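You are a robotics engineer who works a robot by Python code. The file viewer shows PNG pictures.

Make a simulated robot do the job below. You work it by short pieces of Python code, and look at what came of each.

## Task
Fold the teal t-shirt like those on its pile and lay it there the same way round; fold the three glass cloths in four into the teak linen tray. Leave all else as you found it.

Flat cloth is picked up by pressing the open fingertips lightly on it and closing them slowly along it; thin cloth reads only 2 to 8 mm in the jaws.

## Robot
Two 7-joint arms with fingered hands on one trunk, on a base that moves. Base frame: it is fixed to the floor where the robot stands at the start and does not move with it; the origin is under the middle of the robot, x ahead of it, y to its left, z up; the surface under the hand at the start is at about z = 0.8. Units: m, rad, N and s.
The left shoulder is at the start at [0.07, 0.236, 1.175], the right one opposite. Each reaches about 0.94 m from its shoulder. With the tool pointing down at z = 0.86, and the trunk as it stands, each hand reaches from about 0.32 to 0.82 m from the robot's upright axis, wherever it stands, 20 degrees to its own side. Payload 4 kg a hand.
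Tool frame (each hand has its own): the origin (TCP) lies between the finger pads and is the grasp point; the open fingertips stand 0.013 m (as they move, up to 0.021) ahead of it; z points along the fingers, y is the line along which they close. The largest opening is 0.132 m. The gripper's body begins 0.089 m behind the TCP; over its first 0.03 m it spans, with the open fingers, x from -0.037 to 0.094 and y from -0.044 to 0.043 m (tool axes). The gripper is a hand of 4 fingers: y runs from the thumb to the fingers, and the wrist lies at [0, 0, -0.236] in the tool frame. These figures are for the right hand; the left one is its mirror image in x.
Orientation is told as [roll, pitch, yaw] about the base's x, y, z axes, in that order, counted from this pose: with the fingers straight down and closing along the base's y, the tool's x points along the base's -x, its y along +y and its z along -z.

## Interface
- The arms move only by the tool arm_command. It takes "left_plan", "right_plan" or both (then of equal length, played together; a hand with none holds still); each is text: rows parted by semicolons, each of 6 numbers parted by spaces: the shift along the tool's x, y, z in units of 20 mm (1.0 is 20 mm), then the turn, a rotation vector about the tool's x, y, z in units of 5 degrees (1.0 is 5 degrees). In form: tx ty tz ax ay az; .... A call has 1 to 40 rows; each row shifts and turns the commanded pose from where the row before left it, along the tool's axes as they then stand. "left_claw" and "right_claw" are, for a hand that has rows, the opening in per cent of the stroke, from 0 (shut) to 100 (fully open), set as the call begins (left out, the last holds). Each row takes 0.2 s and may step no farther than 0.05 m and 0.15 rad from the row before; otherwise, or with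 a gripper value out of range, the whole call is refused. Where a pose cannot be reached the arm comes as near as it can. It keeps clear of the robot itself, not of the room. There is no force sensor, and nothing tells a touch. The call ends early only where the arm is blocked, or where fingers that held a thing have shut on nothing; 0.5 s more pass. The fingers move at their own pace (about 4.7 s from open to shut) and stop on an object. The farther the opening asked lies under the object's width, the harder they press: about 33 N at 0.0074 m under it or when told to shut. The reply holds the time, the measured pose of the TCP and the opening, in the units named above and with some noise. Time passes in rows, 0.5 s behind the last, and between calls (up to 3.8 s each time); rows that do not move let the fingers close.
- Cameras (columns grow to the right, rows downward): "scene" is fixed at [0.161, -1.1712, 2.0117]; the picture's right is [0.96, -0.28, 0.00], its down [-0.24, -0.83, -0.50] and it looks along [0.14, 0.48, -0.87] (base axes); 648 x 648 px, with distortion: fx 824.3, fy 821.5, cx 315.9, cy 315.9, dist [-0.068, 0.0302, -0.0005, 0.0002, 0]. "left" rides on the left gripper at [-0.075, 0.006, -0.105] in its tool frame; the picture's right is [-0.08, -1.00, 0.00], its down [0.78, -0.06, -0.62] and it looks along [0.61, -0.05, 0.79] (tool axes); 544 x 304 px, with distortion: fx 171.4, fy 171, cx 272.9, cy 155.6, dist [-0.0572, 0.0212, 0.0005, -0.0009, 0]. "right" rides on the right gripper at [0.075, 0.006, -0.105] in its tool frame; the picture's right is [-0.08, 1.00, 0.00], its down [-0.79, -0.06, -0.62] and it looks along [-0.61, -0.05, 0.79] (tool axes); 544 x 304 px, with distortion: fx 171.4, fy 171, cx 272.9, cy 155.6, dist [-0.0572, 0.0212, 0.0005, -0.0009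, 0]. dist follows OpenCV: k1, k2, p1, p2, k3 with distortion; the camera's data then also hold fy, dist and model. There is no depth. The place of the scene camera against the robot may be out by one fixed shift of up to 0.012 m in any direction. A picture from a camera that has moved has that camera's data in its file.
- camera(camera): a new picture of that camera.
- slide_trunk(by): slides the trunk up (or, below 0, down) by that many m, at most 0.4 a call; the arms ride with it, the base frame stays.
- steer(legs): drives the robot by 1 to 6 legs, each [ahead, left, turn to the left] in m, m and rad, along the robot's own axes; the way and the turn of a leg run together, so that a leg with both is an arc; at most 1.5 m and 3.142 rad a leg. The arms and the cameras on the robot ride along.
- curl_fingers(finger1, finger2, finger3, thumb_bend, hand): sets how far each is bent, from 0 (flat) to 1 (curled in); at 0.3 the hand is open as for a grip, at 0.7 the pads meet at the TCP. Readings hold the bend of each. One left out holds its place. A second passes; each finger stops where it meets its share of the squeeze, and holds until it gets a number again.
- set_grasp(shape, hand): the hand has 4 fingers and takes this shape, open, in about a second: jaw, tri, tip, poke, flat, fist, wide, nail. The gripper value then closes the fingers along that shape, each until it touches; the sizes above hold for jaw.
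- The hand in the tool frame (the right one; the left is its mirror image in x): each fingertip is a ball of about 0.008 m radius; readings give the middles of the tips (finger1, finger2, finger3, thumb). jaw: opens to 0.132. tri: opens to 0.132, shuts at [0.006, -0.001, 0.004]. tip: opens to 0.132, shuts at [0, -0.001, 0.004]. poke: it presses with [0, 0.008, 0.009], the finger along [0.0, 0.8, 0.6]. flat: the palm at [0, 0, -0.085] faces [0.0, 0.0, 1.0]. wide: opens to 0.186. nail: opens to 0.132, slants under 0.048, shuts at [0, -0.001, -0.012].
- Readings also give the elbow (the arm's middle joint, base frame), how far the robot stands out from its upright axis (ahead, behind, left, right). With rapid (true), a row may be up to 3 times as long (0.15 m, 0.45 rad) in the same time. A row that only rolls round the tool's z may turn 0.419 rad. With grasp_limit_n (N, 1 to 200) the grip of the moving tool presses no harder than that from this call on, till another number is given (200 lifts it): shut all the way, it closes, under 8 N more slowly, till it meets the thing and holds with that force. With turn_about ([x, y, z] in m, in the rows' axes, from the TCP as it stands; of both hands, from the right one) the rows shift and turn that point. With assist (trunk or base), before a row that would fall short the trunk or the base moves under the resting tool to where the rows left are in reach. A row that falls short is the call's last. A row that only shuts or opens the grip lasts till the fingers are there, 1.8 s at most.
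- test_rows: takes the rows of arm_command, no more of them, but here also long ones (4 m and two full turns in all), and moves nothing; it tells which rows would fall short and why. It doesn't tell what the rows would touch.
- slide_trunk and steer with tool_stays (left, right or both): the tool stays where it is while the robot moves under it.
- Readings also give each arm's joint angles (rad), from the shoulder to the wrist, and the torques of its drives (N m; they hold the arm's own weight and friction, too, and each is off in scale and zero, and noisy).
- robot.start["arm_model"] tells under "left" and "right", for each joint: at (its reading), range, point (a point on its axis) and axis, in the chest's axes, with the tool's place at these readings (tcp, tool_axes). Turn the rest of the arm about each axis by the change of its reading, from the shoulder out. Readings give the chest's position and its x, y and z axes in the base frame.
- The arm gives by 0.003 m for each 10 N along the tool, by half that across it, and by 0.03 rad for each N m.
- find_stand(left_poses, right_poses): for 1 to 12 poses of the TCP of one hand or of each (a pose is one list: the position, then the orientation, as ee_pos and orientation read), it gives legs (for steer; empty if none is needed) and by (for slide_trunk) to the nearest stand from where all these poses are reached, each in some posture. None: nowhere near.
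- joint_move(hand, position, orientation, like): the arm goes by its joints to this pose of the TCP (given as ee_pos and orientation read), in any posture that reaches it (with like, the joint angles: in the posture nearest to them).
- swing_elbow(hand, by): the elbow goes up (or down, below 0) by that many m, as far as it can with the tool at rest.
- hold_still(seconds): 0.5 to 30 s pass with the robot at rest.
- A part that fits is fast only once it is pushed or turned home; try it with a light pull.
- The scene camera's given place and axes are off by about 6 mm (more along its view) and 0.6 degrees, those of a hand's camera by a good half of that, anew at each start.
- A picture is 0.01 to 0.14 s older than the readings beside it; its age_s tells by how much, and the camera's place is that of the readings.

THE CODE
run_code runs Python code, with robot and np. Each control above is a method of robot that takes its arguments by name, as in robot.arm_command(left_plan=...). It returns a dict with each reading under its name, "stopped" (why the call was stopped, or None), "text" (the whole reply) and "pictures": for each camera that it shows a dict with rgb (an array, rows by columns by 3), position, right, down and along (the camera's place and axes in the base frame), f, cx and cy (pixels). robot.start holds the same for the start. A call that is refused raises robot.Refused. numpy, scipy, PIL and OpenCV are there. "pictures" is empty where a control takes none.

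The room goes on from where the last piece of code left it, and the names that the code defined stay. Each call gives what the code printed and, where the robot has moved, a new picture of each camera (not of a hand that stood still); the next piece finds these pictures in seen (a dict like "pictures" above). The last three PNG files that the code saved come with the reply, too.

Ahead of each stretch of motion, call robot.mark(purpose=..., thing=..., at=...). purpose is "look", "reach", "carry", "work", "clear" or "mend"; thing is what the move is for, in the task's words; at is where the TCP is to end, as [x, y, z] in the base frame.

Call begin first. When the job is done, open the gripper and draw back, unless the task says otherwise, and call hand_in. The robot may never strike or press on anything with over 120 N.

Request:
begin()

```text
The code runs in /workdir/runs/start0.
t: 0.0
left_ee_pos: [0.4289, 0.2233, 0.9632]
left_orientation: [-0.003, 0.002, -0.009]
left_width: 0.132
left_shape: jaw
left_bend: [0.3, 0.3, 0.3, 0.3]
left_fingertips: [[-0.0232, 0.0739, 0.0043], [0.0001, 0.0743, 0.0047], [0.0226, 0.0732, 0.0053], [-0.0001, -0.0756, 0.0037]]
left_joint angles: [2.334, 0.782, -2.166, 2.222, -1.237, 0.398, -1.803]
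left_joint torques: [14.47, -3.89, 6.68, -3.9, -0.04, 0.18, -0.14]
left_elbow: [0.274, 0.462, 1.3459]
right_ee_pos: [0.6191, -0.2802, 1.0161]
right_orientation: [0.007, -0.003, 0.002]
right_width: 0.132
right_shape: jaw
right_bend: [0.3, 0.3, 0.3, 0.3]
right_fingertips: [[0.0231, 0.0744, 0.0047], [-0.0004, 0.0741, 0.0049], [-0.0227, 0.0737, 0.0048], [-0.0005, -0.0751, 0.0048]]
right_joint angles: [2.225, 0.489, -2.302, 1.342, -1.323, 0.637, 0.723]
right_joint torques: [16.65, -4.17, 6.24, -5.06, 0.08, -0.03, -0.16]
right_elbow: [0.3351, -0.3779, 1.352]
trunk travel left (down, up): [-0.655, 0.285]
robot x, y, heading: [0.0025, 0.0021, 0.001]
stands out: [0.67, 0.29, 0.54, 0.46]
chest position: [0.0041, 0.0002, 1.175]
chest axes: [[1.0, 0.0, -0.0037], [0.0, 1.0, -0.0001], [0.0037, 0.0001, 1.0]]
at 0 s; pictures: scene, right, left
```

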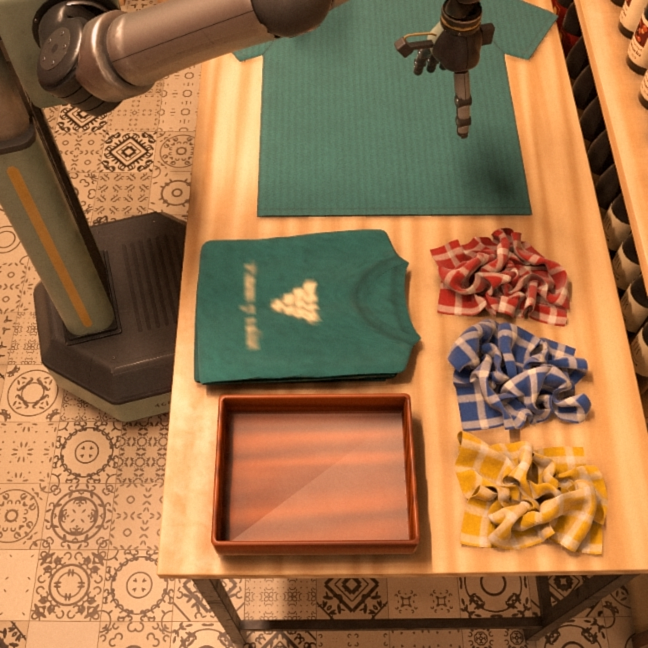

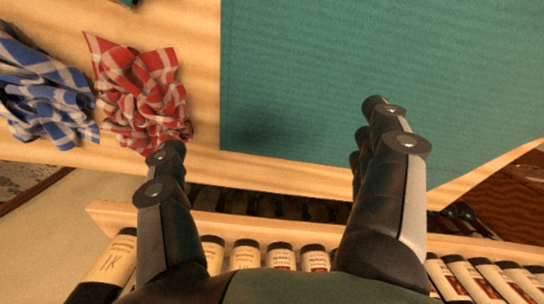

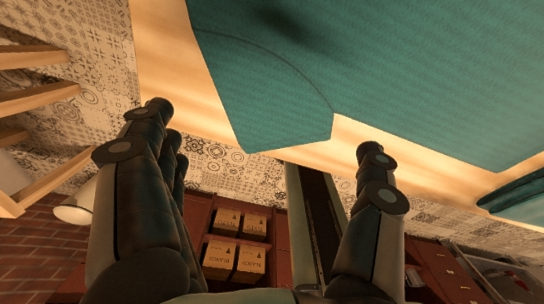

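```python
import numpy as np, cv2
from PIL import Image
print(robot.start.keys())
for k,v in robot.start['pictures'].items():
    print(k, {a:(b if a!='rgb' else b.shape) for a,b in v.items()})
print(robot.start['arm_model'])
print(robot.start['text'])
print([m for m in dir(robot) if not m.startswith('_')])
P=robot.start['pictures']
Image.fromarray(P['scene']['rgb']).resize((1296,1296),Image.LANCZOS).save('s.png')
Image.fromarray(P['left']['rgb']).resize((1360,760),Image.LANCZOS).save('l.png')
Image.fromarray(P['right']['rgb']).resize((1360,760),Image.LANCZOS).save('r.png')
```

```text
dict_keys(['stopped', 'text', 't', 'left_ee_pos', 'left_orientation', 'left_width', 'left_shape', 'left_bend', 'left_fingertips', 'left_joint angles', 'left_joint torques', 'left_elbow', 'right_ee_pos', 'right_orientation', 'right_width', 'right_shape', 'right_bend', 'right_fingertips', 'right_joint angles', 'right_joint torques', 'right_elbow', 'trunk travel left (down, up)', 'robot x, y, heading', 'stands out', 'chest position', 'chest axes', 'pictures', 'arm_model'])
scene {'position': array([ 0.161 , -1.1712,  2.0117]), 'right': array([ 0.9598, -0.2806,  0.    ]), 'down': array([-0.2434, -0.8328, -0.4972]), 'along': array([ 0.1395,  0.4772, -0.8677]), 'f': 824.3, 'cx': 315.9, 'cy': 315.9, 'fy': 821.5, 'dist': array([-0.068 ,  0.0302, -0.0005,  0.0002,  0.    ]), 'model': 'radial', 'age_s': 0.017, 'rgb': (648, 648, 3)}
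right {'position': array([ 0.5453, -0.2748,  1.1206]), 'right': array([0.0766, 0.9971, 0.0075]), 'down': array([ 0.7834, -0.0648,  0.6181]), 'along': array([ 0.6168, -0.0415, -0.7861]), 'f': 171.4, 'cx': 272.9, 'cy': 155.6, 'fy': 171.0, 'dist': array([-0.0572,  0.0212,  0.0005, -0.0009,  0.    ]), 'model': 'radial', 'age_s': 0.029, 'rgb': (304, 544, 3)}
left {'position': array([0.504 , 0.2291, 1.0685]), 'right': array([ 0.0678, -0.9977,  0.0019]), 'down': array([-0.7838, -0.0521,  0.6189]), 'along': array([-0.6174, -0.0435, -0.7855]), 'f': 171.4, 'cx': 272.9, 'cy': 155.6, 'fy': 171.0, 'dist': array([-0.0572,  0.0212,  0.0005, -0.0009,  0.    ]), 'model': 'radial', 'age_s': 0.051, 'rgb': (304, 544, 3)}
{'left': {'at': [2.33298, 0.78121, -2.16578, 2.22128, -1.23674, 0.39794, -1.80223], 'range': [[-1.15192, 2.96706], [-0.40143, 2.56563], [-2.56563, 2.56563], [0.03491, 2.51327], [-1.46608, 1.46608], [-2.00713, 2.00713], [-3.00197, 3.00197]], 'point': [[0.0657, 0.1621, 0.0005], [0.0657, 0.2354, 0.0005], [0.119, 0.3087, 0.0519], [0.2689, 0.4615, 0.1716], [0.3905, 0.2173, 0.1004], [0.4206, 0.2238, 0.0282], [0.4209, 0.2237, -0.0268]], 'axis': [[0.0, -1.0, -0.0001], [-0.6932, -0.0001, 0.7208], [-0.5118, -0.7041, -0.4923], [0.2896, 0.3981, -0.8704], [-0.8971, -0.2041, -0.3918], [-0.2203, 0.9754, -0.0038], [-0.0054, 0.0026, 1.0]], 'slides': [False, False, False, False, False, False, False], 'tcp': [0.4219, 0.2232, -0.2082], 'tool_axes': [[-0.9999, 0.0092, -0.0055], [0.0092, 1.0, -0.0026], [0.0054, -0.0026, -1.0]]}, 'right': {'at': [2.2246, 0.48904, -2.30157, 1.34268, -1.32366, 0.63739, 0.72204], 'range': [[-1.15192, 2.96706], [-0.40143, 2.56563], [-2.56563, 2.56563], [0.03491, 2.51327], [-1.46608, 1.46608], [-2.00713, 2.00713], [-3.00197, 3.00197]], 'point': [[0.0657, -0.1624, 0.0005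], [0.0657, -0.2357, 0.0005], [0.1385, -0.2846, 0.0567], [0.3299, -0.3782, 0.178], [0.5776, -0.2476, 0.1451], [0.6092, -0.2822, 0.0821], [0.6097, -0.2818, 0.0272]], 'axis': [[0.0, -1.0, -0.0001], [0.6112, 0.0001, -0.7915], [0.6987, -0.4698, 0.5395], [-0.207, 0.5891, 0.7811], [0.5258, -0.6063, 0.5966], [0.7494, 0.662, 0.0124], [0.0105, 0.0068, -0.9999]], 'slides': [False, False, False, False, False, False, False], 'tcp': [0.6116, -0.2805, -0.1542], 'tool_axes': [[-0.9999, -0.0014, -0.0105], [-0.0015, 1.0, 0.0068], [0.0105, 0.0068, -0.9999]]}}
t: 0.0
left_ee_pos: [0.4289, 0.2233, 0.9632]
left_orientation: [-0.003, 0.002, -0.009]
left_width: 0.132
left_shape: jaw
left_bend: [0.3, 0.3, 0.3, 0.3]
left_fingertips: [[-0.0232, 0.0739, 0.0043], [0.0001, 0.0743, 0.0047], [0.0226, 0.0732, 0.0053], [-0.0001, -0.0756, 0.0037]]
left_joint angles: [2.334, 0.782, -2.166, 2.222, -1.237, 0.398, -1.803]
left_joint torques: [14.47, -3.89, 6.68, -3.9, -0.04, 0.18, -0.14]
left_elbow: [0.274, 0.462, 1.3459]
right_ee_pos: [0.6191, -0.2802, 1.0161]
right_orientation: [0.007, -0.003, 0.002]
right_width: 0.132
right_shape: jaw
right_bend: [0.3, 0.3, 0.3, 0.3]
right_fingertips: [[0.0231, 0.0744, 0.0047], [-0.0004, 0.0741, 0.0049], [-0.0227, 0.0737, 0.0048], [-0.0005, -0.0751, 0.0048]]
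right_joint angles: [2.225, 0.489, -2.302, 1.342, -1.323, 0.637, 0.723]
right_joint torques: [16.65, -4.17, 6.24, -5.06, 0.08, -0.03, -0.16]
right_elbow: [0.3351, -0.3779, 1.352]
trunk travel left (down, up): [-0.655, 0.285]
robot x, y, heading: [0.0025, 0.0021, 0.001]
stands out: [0.67, 0.29, 0.54, 0.46]
chest position: [0.0041, 0.0002, 1.175]
chest axes: [[1.0, 0.0, -0.0037], [0.0, 1.0, -0.0001], [0.0037, 0.0001, 1.0]]
['Refused', 'start']
at 0 s; pictures: s.png, l.png, r.png
```

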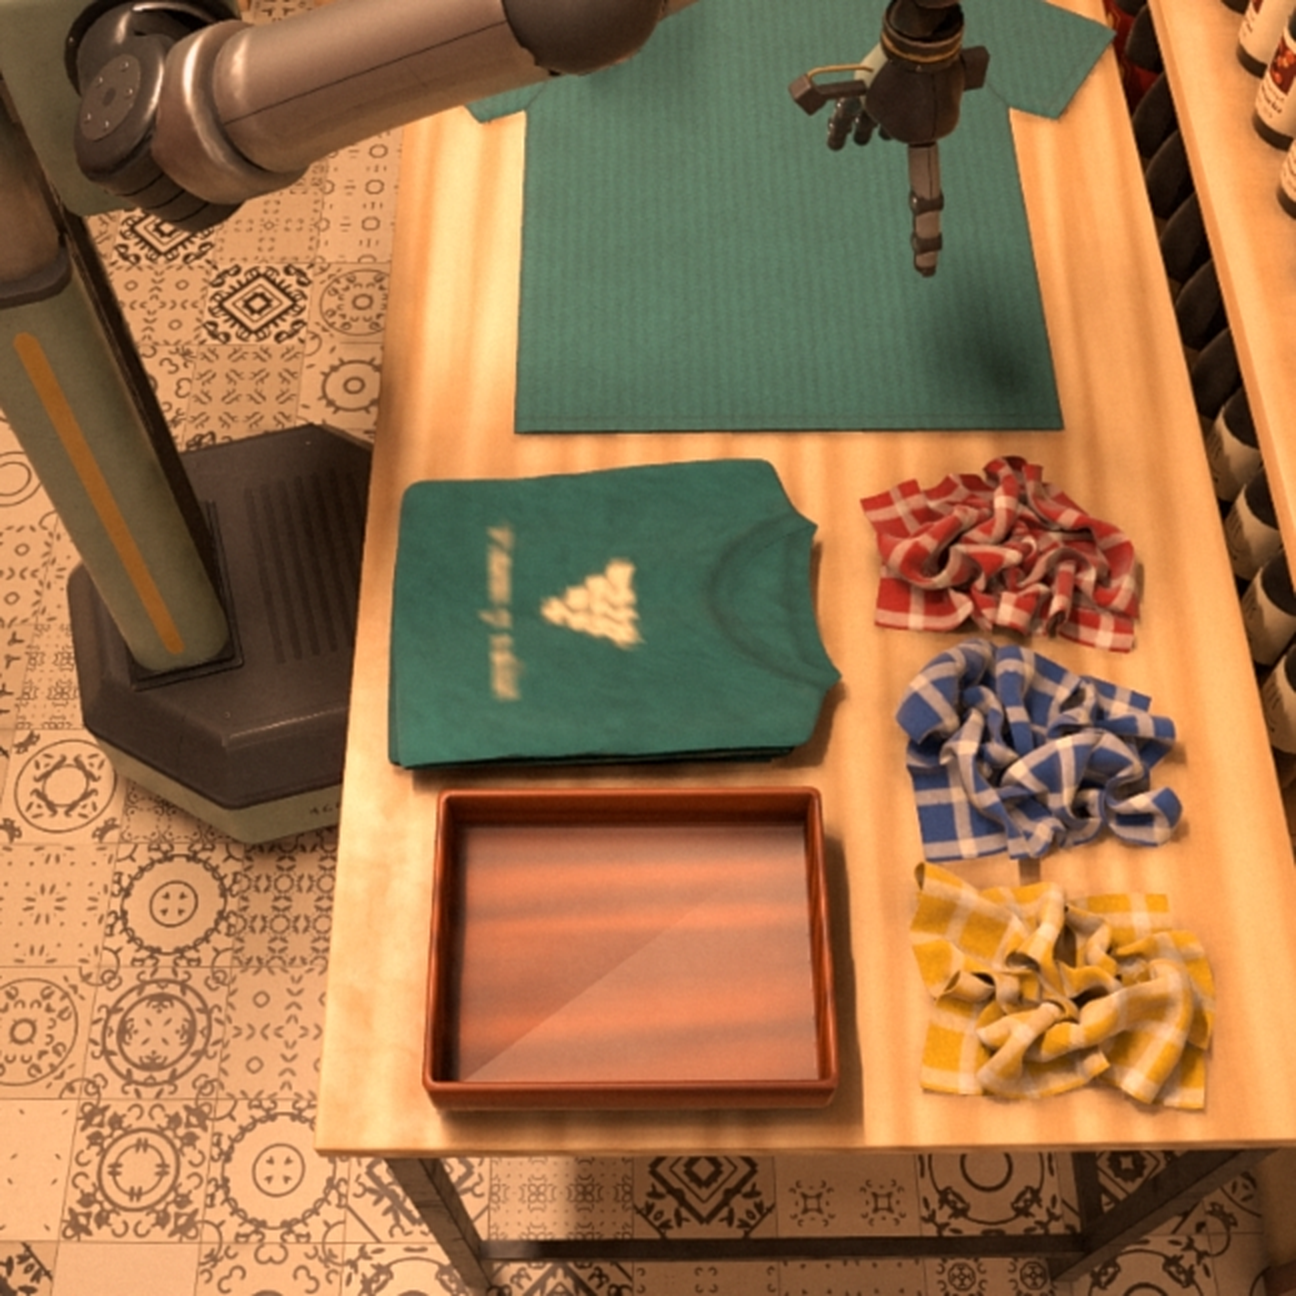

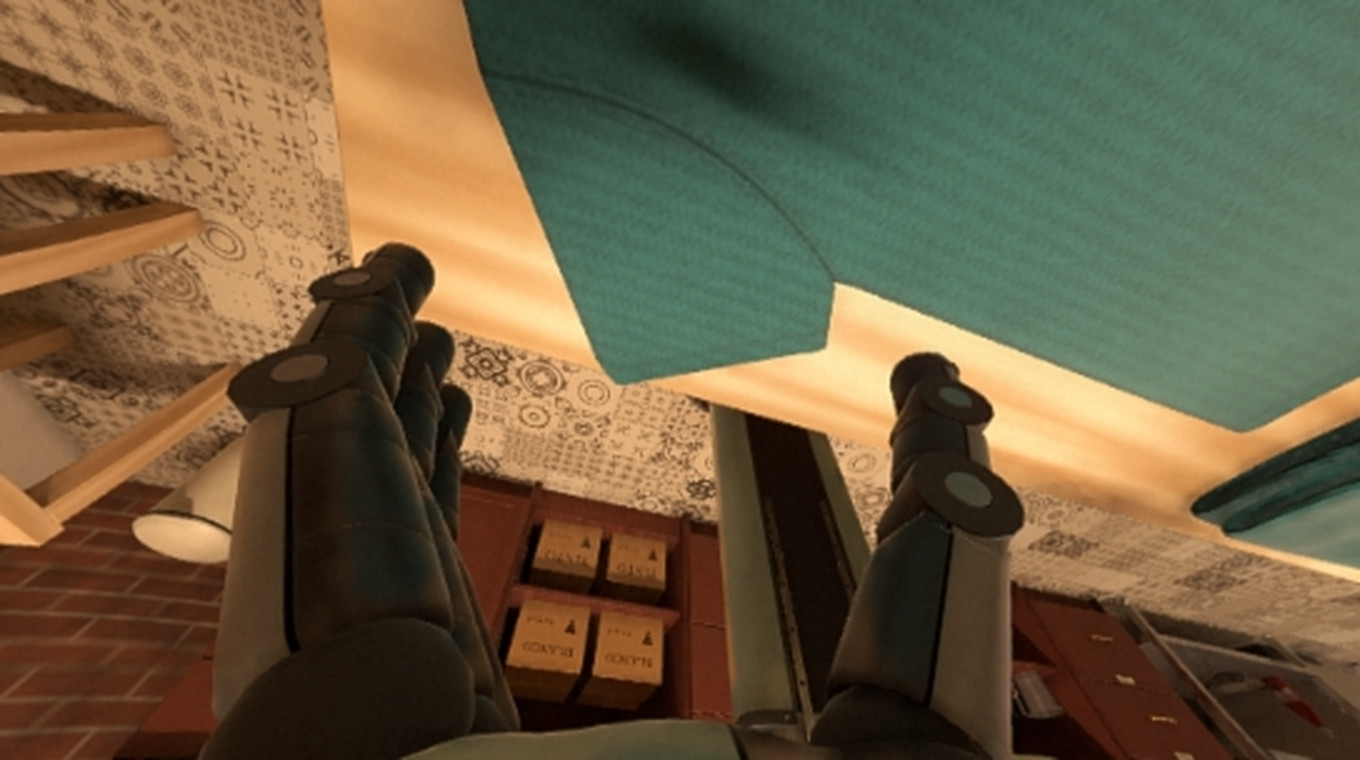

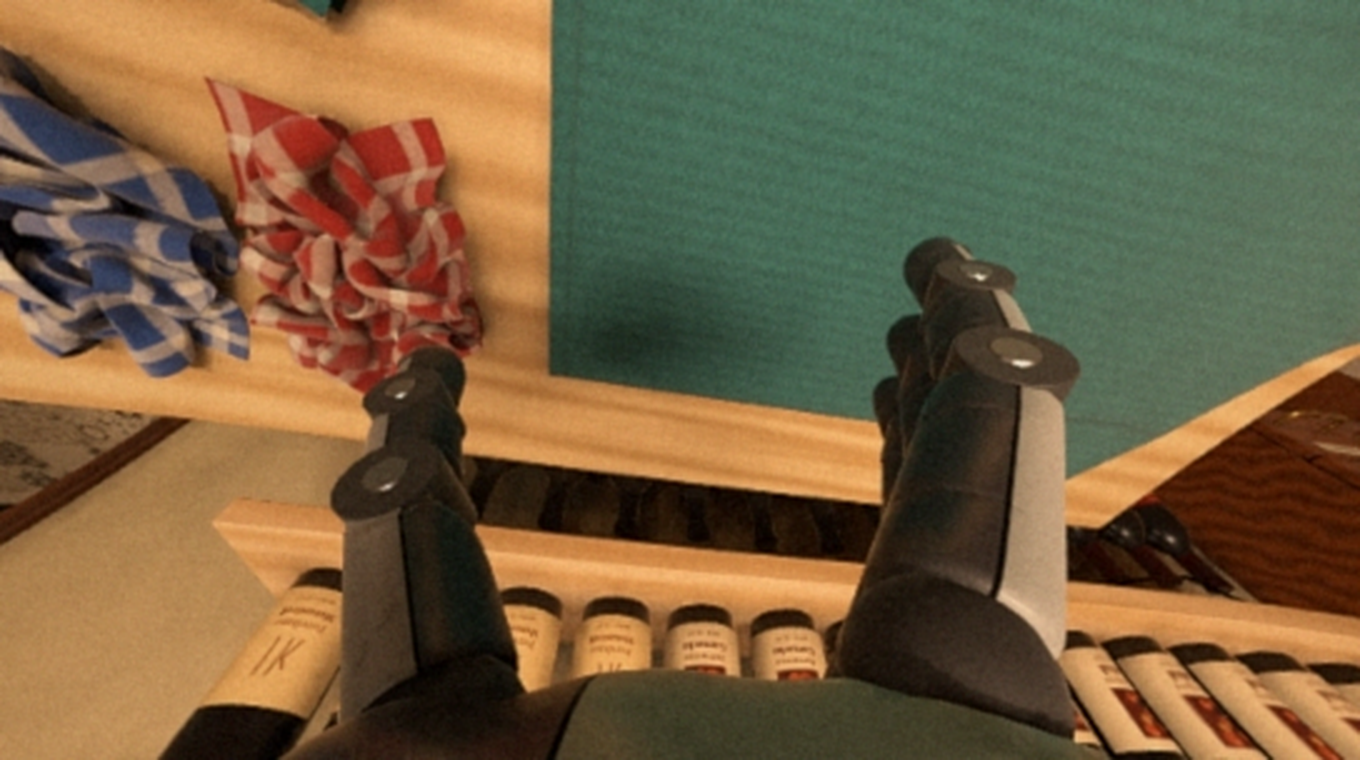

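```python
from scipy.spatial.transform import Rotation as Rot
def proj(c,Pts):
    Pts=np.atleast_2d(np.asarray(Pts,float))
    d=Pts-np.array(c['position'])
    X=d@np.array(c['right']);Y=d@np.array(c['down']);Z=d@np.array(c['along'])
    x=X/Z;y=Y/Z
    k1,k2,p1,p2,k3=c['dist']
    r2=x*x+y*y
    f=1+k1*r2+k2*r2**2+k3*r2**3
    xd=x*f+2*p1*x*y+p2*(r2+2*x*x); yd=y*f+p1*(r2+2*y*y)+2*p2*x*y
    u=c['f']*xd+c['cx'];v=c['fy']*yd+c['cy']
    u[Z<=0.01]=-1e4
    return np.stack([u,v],1)
def ray(c,u,v):
    K=np.array([[c['f'],0,c['cx']],[0,c['fy'],c['cy']],[0,0,1]])
    p=cv2.undistortPointsIter(np.array([[[u,v]]],float),K,np.array(c['dist']),None,None,(3,100,1e-9))[0,0]
    d=p[0]*np.array(c['right'])+p[1]*np.array(c['down'])+np.array(c['along'])
    return np.array(c['position']),d/np.linalg.norm(d)
def unp(c,u,v,z=0.8):
    o,d=ray(c,u,v); return o+d*(z-o[2])/d[2]
def tri(obs):
    A=np.zeros((3,3));b=np.zeros(3)
    for c,u,v in obs:
        o,d=ray(c,u,v);M=np.eye(3)-np.outer(d,d);A+=M;b+=M@o
    p=np.linalg.solve(A,b)
    res=[np.linalg.norm(np.cross(p-ray(c,u,v)[0],ray(c,u,v)[1])) for c,u,v in obs]
    return p,res
S=P['scene'];L=P['left'];Rr=P['right']
pts={'tab_nr':(317,1150),'tab_near_up':(402,130),'tab_far':(1296,830),'tab_far2':(1103,0),'tab_r2':(1296,1143),'hem_n':(515,433),'hem_f':(1064,429),'pit_n':(526,112),'pit_f':(1010,108),'slv_n':(482,123),'slv_f':(1058,119),'slvtip_f':(1116,35)}
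for k,(u,v) in pts.items(): print(k,unp(S,u/2-.25,v/2-.25).round(3))
ptsL={'hem_n':(1243,432),'pit_n':(835,282),'slv_n':(826,349),'slvtip_n':(617,385),'sh_n':(482,73),'top':(465,0),'tabc':(352,265),'tabl':(322,0)}
for k,(u,v) in ptsL.items(): print('L',k,unp(L,u/2.5-.3,v/2.5-.3).round(3))
ptsR={'hem_f':(550,374),'hem':(552,0),'tabc':(1100,527),'redc':(206,77)}
for k,(u,v) in ptsR.items(): print('R',k,unp(Rr,u/2.5-.3,v/2.5-.3).round(3))
print(tri([(S,515/2-.25,433/2-.25),(L,1243/2.5-.3,432/2.5-.3)]))
print(tri([(S,526/2-.25,112/2-.25),(L,835/2.5-.3,282/2.5-.3)]))
print(tri([(S,482/2-.25,123/2-.25),(L,826/2.5-.3,349/2.5-.3)]))
print(tri([(S,1064/2-.25,429/2-.25),(Rr,550/2.5-.3,374/2.5-.3)]))
print(tri([(S,861/2-.25,499/2-.25),(Rr,206/2.5-.3,77/2.5-.3)]))
```

```text
tab_nr [ 0.015 -0.856  0.8  ]
tab_near_up [0.296 0.14  0.8  ]
tab_far [ 0.814 -0.83   0.8  ]
tab_far2 [1.082 0.125 0.8  ]
tab_r2 [ 0.699 -1.054  0.8  ]
hem_n [ 0.312 -0.273  0.8  ]
hem_f [ 0.796 -0.409  0.8  ]
pit_n [0.425 0.129 0.8  ]
pit_f [ 0.914 -0.006  0.8  ]
slv_n [0.378 0.126 0.8  ]
slv_f [ 0.956 -0.035  0.8  ]
slvtip_f [1.072 0.069 0.8  ]
L hem_n [ 0.278 -0.294  0.8  ]
L pit_n [0.392 0.118 0.8  ]
L slv_n [0.339 0.11  0.8  ]
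L slvtip_n [0.294 0.267 0.8  ]
L sh_n [0.493 0.331 0.8  ]
L top [0.522 0.333 0.8  ]
L tabc [0.384 0.44  0.8  ]
L tabl [0.517 0.4   0.8  ]
R hem_f [ 0.768 -0.413  0.8  ]
R hem [ 0.511 -0.344  0.8  ]
R tabc [1.081 0.256 0.8  ]
R redc [ 0.529 -0.563  0.8  ]
(array([ 0.29962841, -0.27529417,  0.8100159 ]), [np.float64(0.012254046129416826), np.float64(0.012254046129416931)])
(array([0.41107353, 0.12076828, 0.81485465]), [np.float64(0.013034654117554034), np.float64(0.01303465411755386)])
(array([0.36407021, 0.11498882, 0.81948353]), [np.float64(0.01275894866746138), np.float64(0.012758948667461295)])
(array([ 0.78292646, -0.41438794,  0.7995867 ]), [np.float64(0.012056548575727324), np.float64(0.012056548575727263)])
(array([ 0.54493798, -0.4851276 ,  0.89247142]), [np.float64(0.011786871775911562), np.float64(0.011786871775911357)])
at 0 s; pictures: none, as the robot has not moved
```

```python
from PIL import ImageDraw
TH=np.radians(-15.7)
def setTH(t):
    global TH,EU,EV
    TH=t;EU=np.array([np.cos(t),np.sin(t),0]);EV=np.array([-np.sin(t),np.cos(t),0])
setTH(TH)
def W(u,v,z): return u*EU+v*EV+np.array([0,0,z])
def T(p): p=np.asarray(p); return np.array([p@EU,p@EV,p[2]])
def top(c,ur=(0.15,1.1),vr=(-0.9,0.6),z=0.8,res=0.00125,grid=0.1,name=None):
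    # picture: right=+u, up=+v
    us=np.arange(ur[0],ur[1],res);vs=np.arange(vr[1],vr[0],-res)
    U,V=np.meshgrid(us,vs)
    Pts=U[...,None]*EU+V[...,None]*EV+np.array([0,0,z])
    q=proj(c,Pts.reshape(-1,3)).reshape(U.shape+(2,)).astype(np.float32)
    im=cv2.remap(c['rgb'],q[...,0],q[...,1],cv2.INTER_CUBIC)
    im=Image.fromarray(im)
    if grid:
        d=ImageDraw.Draw(im,'RGBA')
        for u in np.arange(np.ceil(ur[0]/grid-1e-6)*grid,ur[1],grid):
            x=(u-ur[0])/res;d.line([(x,0),(x,im.size[1])],fill=(255,255,255,70));d.text((x+2,2),'%.2f'%u,fill=(255,255,255,255))
        for v in np.arange(np.ceil(vr[0]/grid-1e-6)*grid,vr[1],grid):
            y=(vr[1]-v)/res;d.line([(0,y),(im.size[0],y)],fill=(255,255,255,70));d.text((2,y+2),'%.2f'%v,fill=(255,255,255,255))
    if name: im.save(name)
    return im
top(S,name='a.png');
a=top(L);b=top(Rr)
im=Image.new('RGB',(a.size[0]*2,a.size[1]));im.paste(a,(0,0));im.paste(b,(a.size[0],0));im.save('b.png')
R0=np.diag([-1.,1,-1])
def rpy2R(o): return Rot.from_euler('xyz',o).as_matrix()@R0
def R2rpy(R): return Rot.from_matrix(R@R0).as_euler('xyz')
st=robot.start
Rt=rpy2R(st['right_orientation']);tips=np.array(st['right_ee_pos'])+np.array(st['right_fingertips'])@Rt.T
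q=proj(S,tips);print(q)
crop=Image.fromarray(S['rgb'][0:160,380:540]).resize((960,960),Image.BICUBIC);d=ImageDraw.Draw(crop)
for u,v in q: x=(u-380+.5)*6;y=(v+.5)*6;d.ellipse([x-4,y-4,x+4,y+4],outline='red')
crop.save('c.png')
```

```text
[[402.32694999  73.25788296]
 [415.40648645  70.7147643 ]
 [427.79327932  68.24086392]
 [447.11040446 134.3032135 ]]
at 0 s; pictures: a.png, b.png, c.png
```

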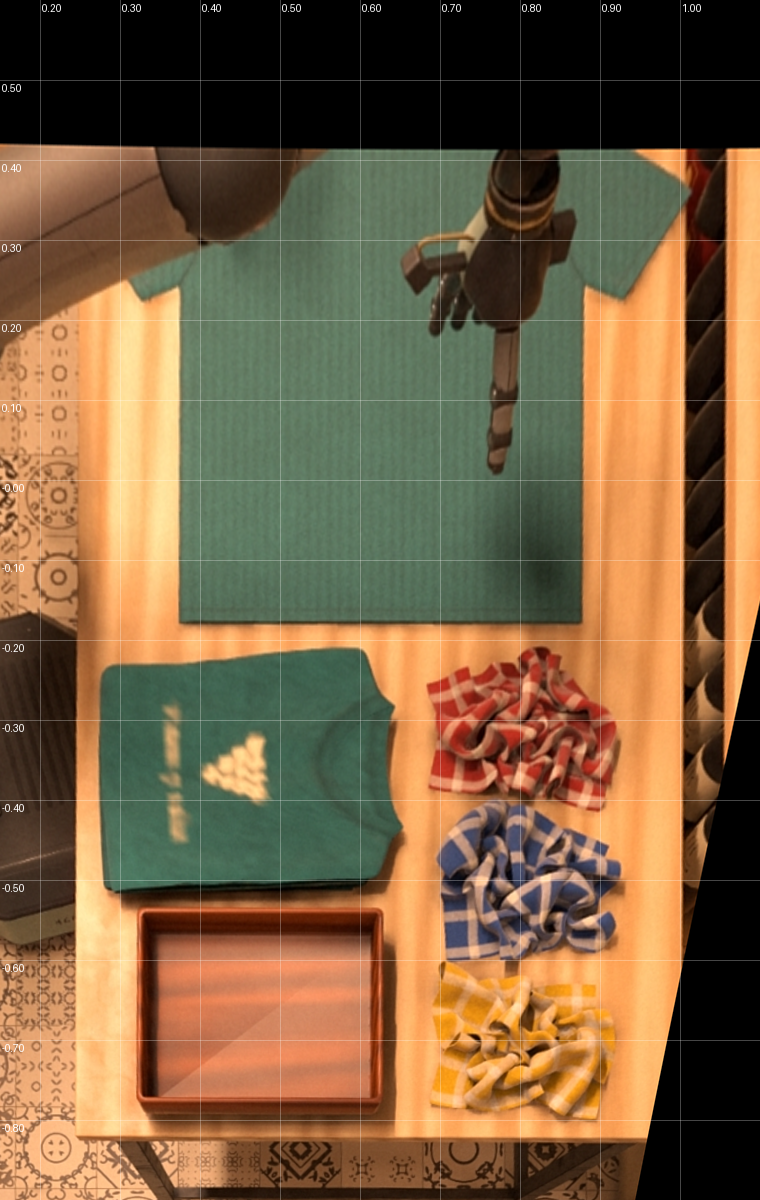

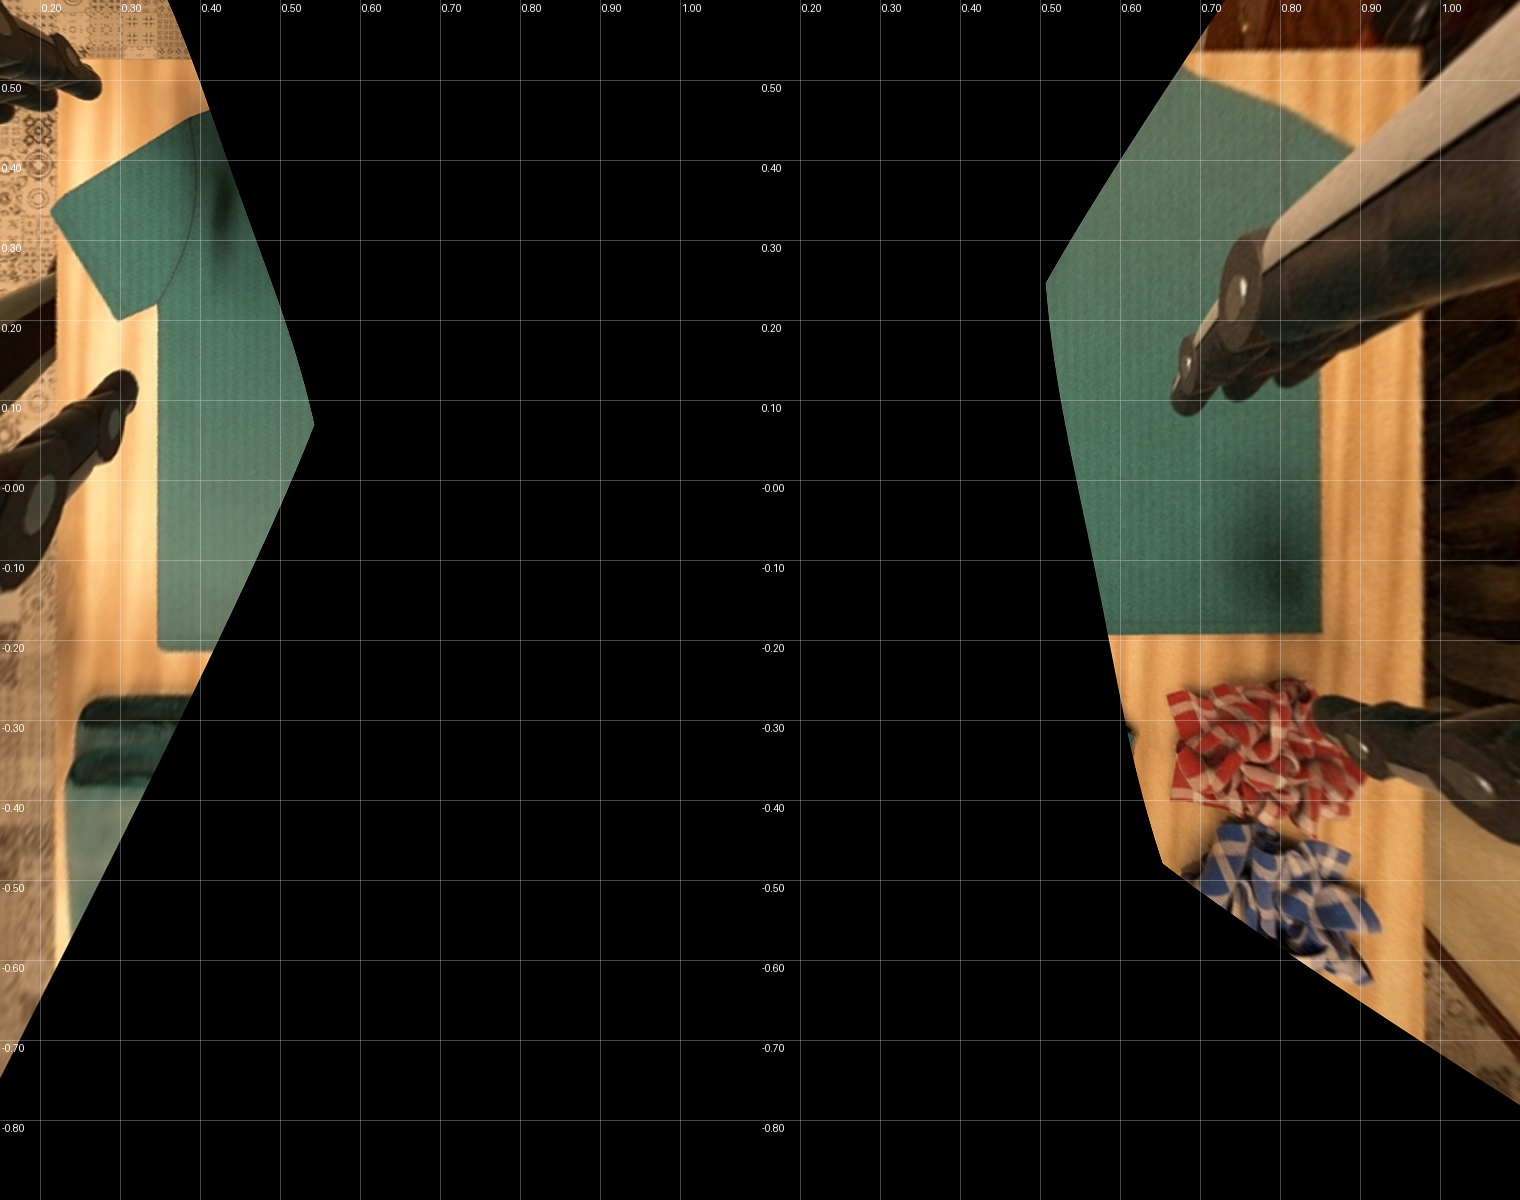

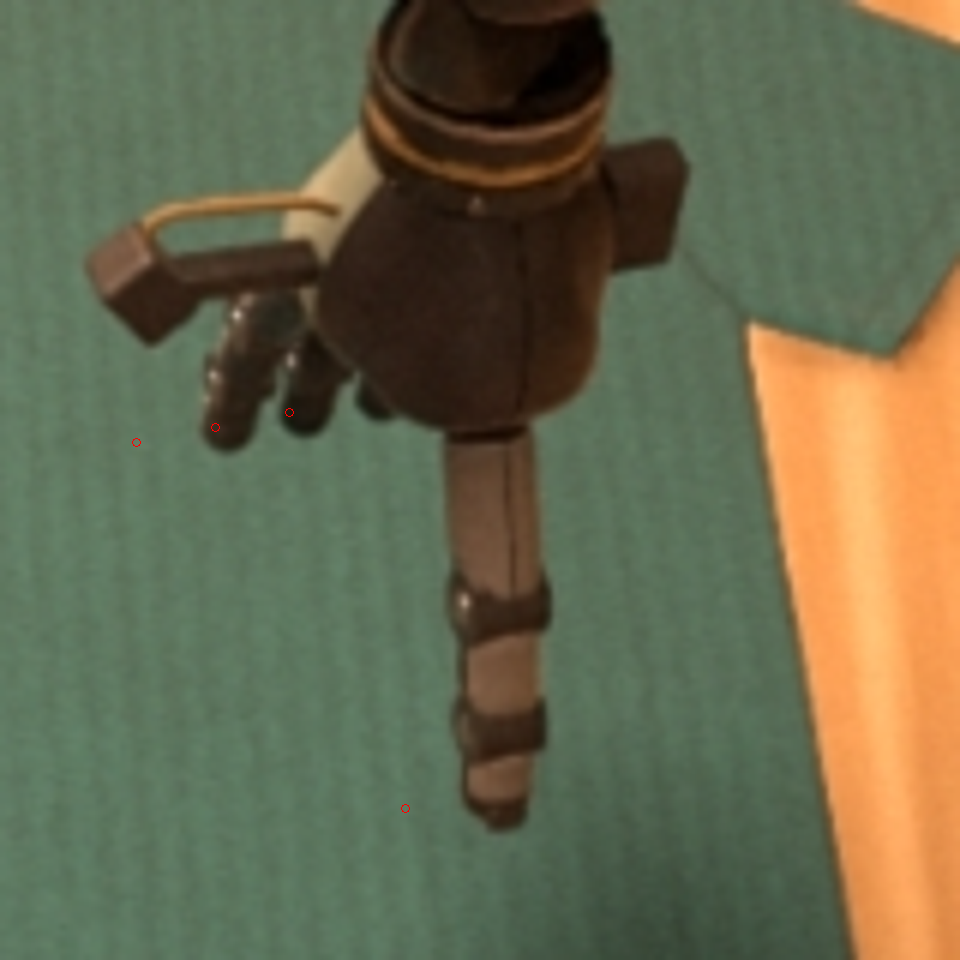

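```python
from scipy.optimize import least_squares
def adj(c,x):
    c=dict(c);Rm=Rot.from_rotvec(x[3:6]).as_matrix()
    c['position']=np.array(c['position'])+x[:3]
    for k in('right','down','along'): c[k]=Rm@np.array(c[k])
    return c
s2=lambda u,v:(u/2-.25,v/2-.25)
h2=lambda u,v:(u/2.5-.3,v/2.5-.3)
tipobs=np.array([(227,425),(305,410),(378,395),(498,803)])/6-.5+[380,0]
corr=[('L',s2(515,433),h2(1243,432)),('L',s2(526,112),h2(835,282)),('L',s2(482,123),h2(826,349)),('R',s2(1064,429),h2(550,374)),('R',s2(875,626),h2(206,77)),('R',s2(861,499),h2(432,118))]
def f(x):
    cs=adj(S,x[:6]);cl=adj(L,x[6:12]);cr=adj(Rr,x[12:18]);z=x[18]
    r=list((proj(cs,tips+x[19:22])-tipobs).ravel()/1.0)
    for i,(h,a,b) in enumerate(corr):
        p=unp(cs,*a,z+(0.003 if i<4 else 0.005)); r+=list((proj(cl if h=='L' else cr,p)[0]-b)/(0.7 if i<4 else 2))
    r+=list(x[:3]/0.008)+list(x[3:6]/0.008)+list(x[6:9]/0.003)+list(x[9:12]/0.006)+list(x[12:15]/0.003)+list(x[15:18]/0.006)+[(z-0.8)/0.01]+list(x[19:22]/0.002)
    return np.array(r)
x0=np.zeros(22);x0[18]=.8
sol=least_squares(f,x0);print(sol.x.round(4));print(sol.fun.round(1))
print(np.sqrt(np.diag(np.linalg.inv(sol.jac.T@sol.jac))).round(4))
XS=sol.x[:6].copy()
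Sc=adj(S,XS);ZT=sol.x[18]
for k,(u,v) in pts.items(): print(k,T(unp(Sc,*s2(u,v),ZT)).round(3))
for k,(u,v) in ptsL.items(): print('L',k,T(unp(adj(L,sol.x[6:12]),*h2(u,v),ZT)).round(3))
for k,(u,v) in ptsR.items(): print('R',k,T(unp(adj(Rr,sol.x[12:18]),*h2(u,v),ZT)).round(3))
top(Sc,ur=(0.2,1.0),vr=(-0.88,-0.15),z=ZT,res=0.0006,grid=0.05,name='a.png')
```

```text
[-6.600e-03  5.500e-03 -2.100e-03 -2.100e-03  7.500e-03  9.200e-03
  5.000e-04 -1.000e-04 -1.100e-03 -1.000e-04 -2.800e-03 -3.000e-04
  3.000e-04  6.000e-04  1.600e-03 -1.000e-03 -2.000e-04  1.000e-03
  8.037e-01  1.000e-04 -6.000e-04 -2.000e-04]
[-0.1  0.3  0.   0.3  0.3  0.3 -0.3 -1.1  0.1 -0.1  1.5  1.5 -1.7 -1.8
  0.5  0.2 -0.5 -0.3 -0.1  0.5 -0.8  0.7 -0.3 -0.3  0.9  1.2  0.2 -0.
 -0.4 -0.  -0.5 -0.1  0.1  0.2  0.5 -0.2 -0.   0.2  0.4  0.  -0.3 -0.1]
[0.0062 0.0055 0.0069 0.0038 0.0048 0.0038 0.0023 0.0027 0.0026 0.0045
 0.0055 0.004  0.0024 0.0024 0.0025 0.0054 0.005  0.0054 0.0029 0.0017
 0.0018 0.0018]
tab_nr [ 0.229 -0.825  0.804]
tab_near_up [0.221 0.201 0.804]
tab_far [ 0.983 -0.58   0.804]
tab_far2 [0.972 0.398 0.804]
tab_r2 [ 0.936 -0.825  0.804]
hem_n [ 0.351 -0.187  0.804]
hem_f [ 0.849 -0.185  0.804]
pit_n [0.348 0.225 0.804]
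pit_f [0.849 0.229 0.804]
slv_n [0.303 0.21  0.804]
slv_f [0.897 0.213 0.804]
slvtip_f [0.977 0.342 0.804]
L hem_n [ 0.35  -0.196  0.804]
L pit_n [0.348 0.223 0.804]
L slv_n [0.3   0.201 0.804]
L slvtip_n [0.217 0.337 0.804]
L sh_n [0.387 0.451 0.804]
L top [0.413 0.46  0.804]
L tabc [0.255 0.525 0.804]
L tabl [0.391 0.523 0.804]
R hem_f [ 0.85  -0.189  0.804]
R hem [ 0.585 -0.192  0.804]
R tabc [0.968 0.535 0.804]
R redc [ 0.662 -0.397  0.804]
at 0 s; pictures: a.png
```

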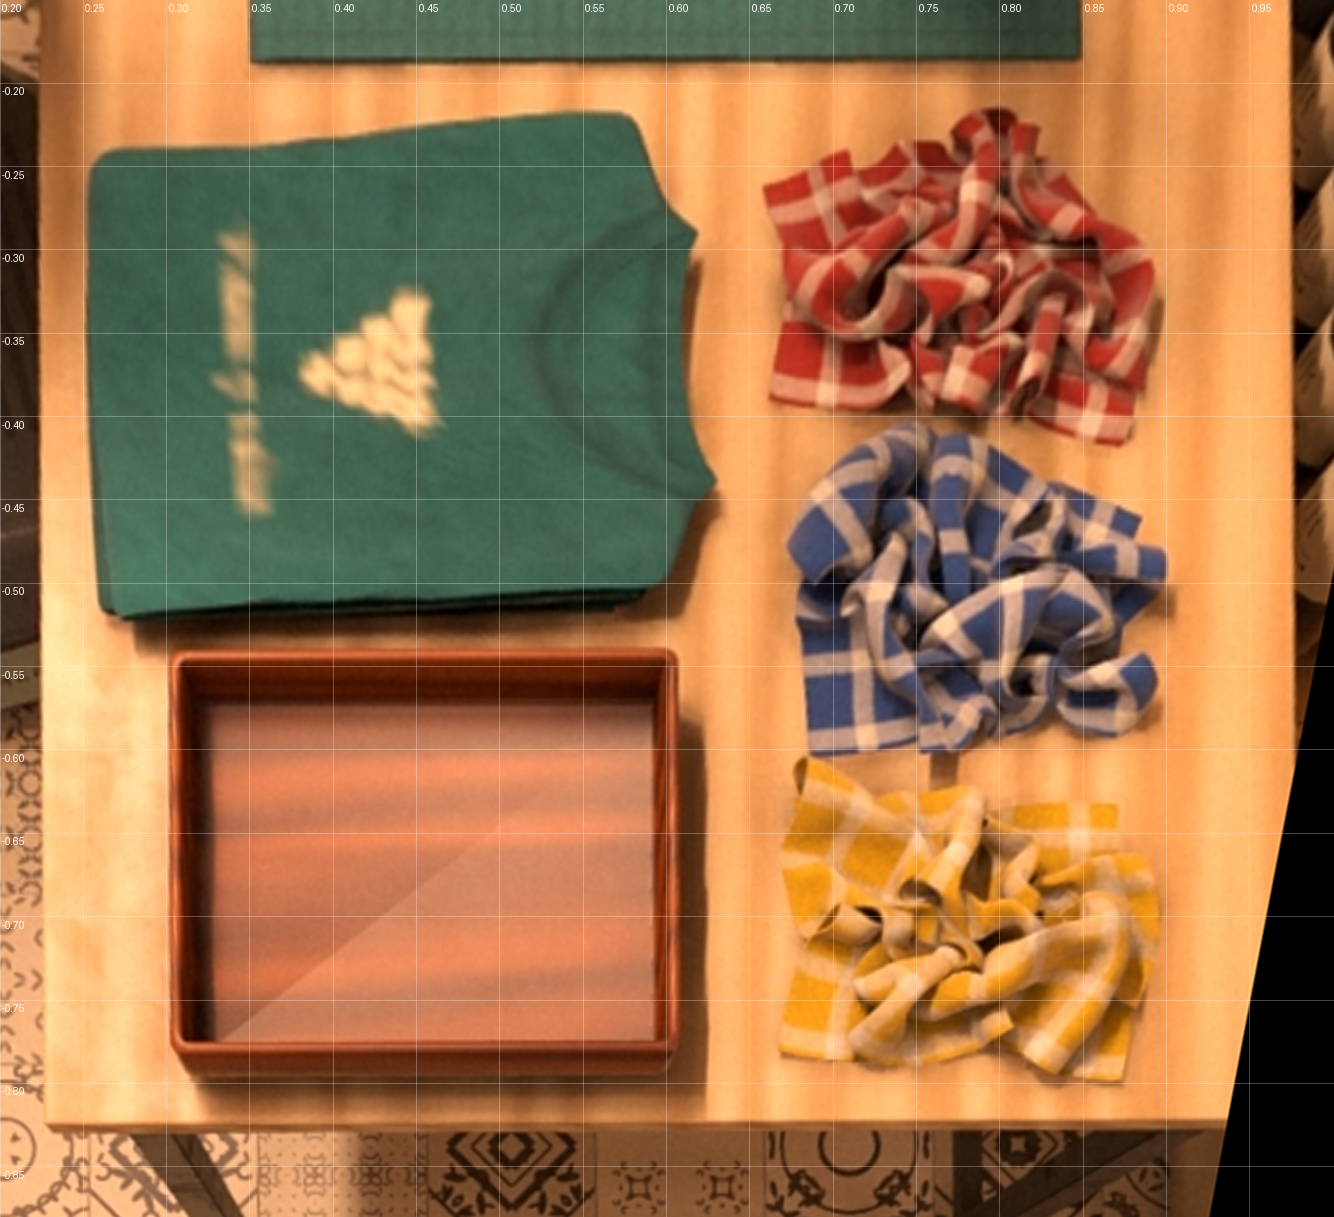

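```python
setTH(np.radians(-15.35))
Lc=adj(L,sol.x[6:12]);Rc=adj(Rr,sol.x[12:18])
for k,(u,v) in pts.items(): print(k,T(unp(Sc,*s2(u,v),ZT)).round(3))
for k,(u,v) in ptsL.items(): print('L',k,T(unp(Lc,*h2(u,v),ZT)).round(3))
def az(c,u,v):
    o,d=ray(c,u,v);return o[:2],d[:2]/np.linalg.norm(d[:2])
def isect(a,b):
    t=np.linalg.solve(np.stack([a[1],-b[1]],1),b[0]-a[0]);return a[0]+t[0]*a[1]
for sp in [(228,630),(150,430),(75,230),(135,660),(20,370)]:
    print(sp,[isect(az(Sc,*s2(*sp)),az(Lc,*h2(*lp))).round(3) for lp in [(828,440),(862,560),(712,420),(730,700)]])
# pile
print(tri([(Sc,*s2(408,484)),(Lc,*h2(1222,527))]))
for z in (0.835,0.845,0.855):
    print(z,[T(unp(Sc,*s2(*p),z)).round(3)[:2].tolist() for p in [(405,484),(770,460),(817,526),(841,678),(808,740),(398,765)]])
for z in (0.845,0.855,0.865):
    print(z,[T(unp(Sc,*s2(*p),z)).round(3)[:2].tolist() for p in [(438,789),(820,787),(838,1090),(423,1090)]])
print([T(unp(Sc,*s2(*p),0.81)).round(3)[:2].tolist() for p in [(465,825),(806,825),(820,1080),(458,1080),(432,1107),(830,1105)]])
Image.fromarray(L['rgb'][130:260,440:544]).resize((832,1040),Image.BICUBIC).save('a.png')
Image.fromarray(S['rgb'][0:440,0:230]).resize((690,1320),Image.BICUBIC).save('b.png')
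```

```text
tab_nr [ 0.224 -0.826  0.804]
tab_near_up [0.222 0.199 0.804]
tab_far [ 0.979 -0.586  0.804]
tab_far2 [0.974 0.392 0.804]
tab_r2 [ 0.931 -0.83   0.804]
hem_n [ 0.35  -0.19   0.804]
hem_f [ 0.848 -0.19   0.804]
pit_n [0.349 0.223 0.804]
pit_f [0.85  0.224 0.804]
slv_n [0.304 0.208 0.804]
slv_f [0.898 0.208 0.804]
slvtip_f [0.979 0.336 0.804]
L hem_n [ 0.349 -0.198  0.804]
L pit_n [0.349 0.221 0.804]
L slv_n [0.301 0.199 0.804]
L slvtip_n [0.219 0.336 0.804]
L sh_n [0.39  0.449 0.804]
L top [0.416 0.458 0.804]
L tabc [0.258 0.523 0.804]
L tabl [0.394 0.52  0.804]
(228, 630) [array([-0.059, -0.091]), array([-0.062, -0.077]), array([-0.102,  0.125]), array([-0.103,  0.13 ])]
(150, 430) [array([-0.05 , -0.087]), array([-0.053, -0.072]), array([-0.091,  0.127]), array([-0.092,  0.132])]
(75, 230) [array([-0.043, -0.082]), array([-0.045, -0.068]), array([-0.081,  0.128]), array([-0.082,  0.133])]
(135, 660) [array([-0.159, -0.148]), array([-0.164, -0.132]), array([-0.236,  0.102]), array([-0.237,  0.108])]
(20, 370) [array([-0.127, -0.13 ]), array([-0.132, -0.115]), array([-0.192,  0.109]), array([-0.194,  0.115])]
(array([ 0.18288118, -0.32486343,  0.832174  ]), [np.float64(0.0015377412272972223), np.float64(0.001537741227297276)])
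0.835 [[0.259, -0.266], [0.576, -0.245], [0.612, -0.314], [0.622, -0.461], [0.593, -0.516], [0.27, -0.535]]
0.845 [[0.26, -0.273], [0.575, -0.252], [0.611, -0.321], [0.621, -0.466], [0.591, -0.521], [0.271, -0.54]]
0.855 [[0.262, -0.28], [0.574, -0.259], [0.61, -0.327], [0.62, -0.472], [0.59, -0.526], [0.273, -0.544]]
0.845 [[0.303, -0.56], [0.598, -0.562], [0.597, -0.796], [0.304, -0.793]]
0.855 [[0.305, -0.565], [0.597, -0.566], [0.595, -0.798], [0.305, -0.796]]
0.865 [[0.306, -0.569], [0.596, -0.571], [0.594, -0.801], [0.307, -0.798]]
[[0.322, -0.576], [0.589, -0.578], [0.588, -0.78], [0.325, -0.778], [0.307, -0.797], [0.594, -0.798]]
at 0 s; pictures: a.png, b.png
```

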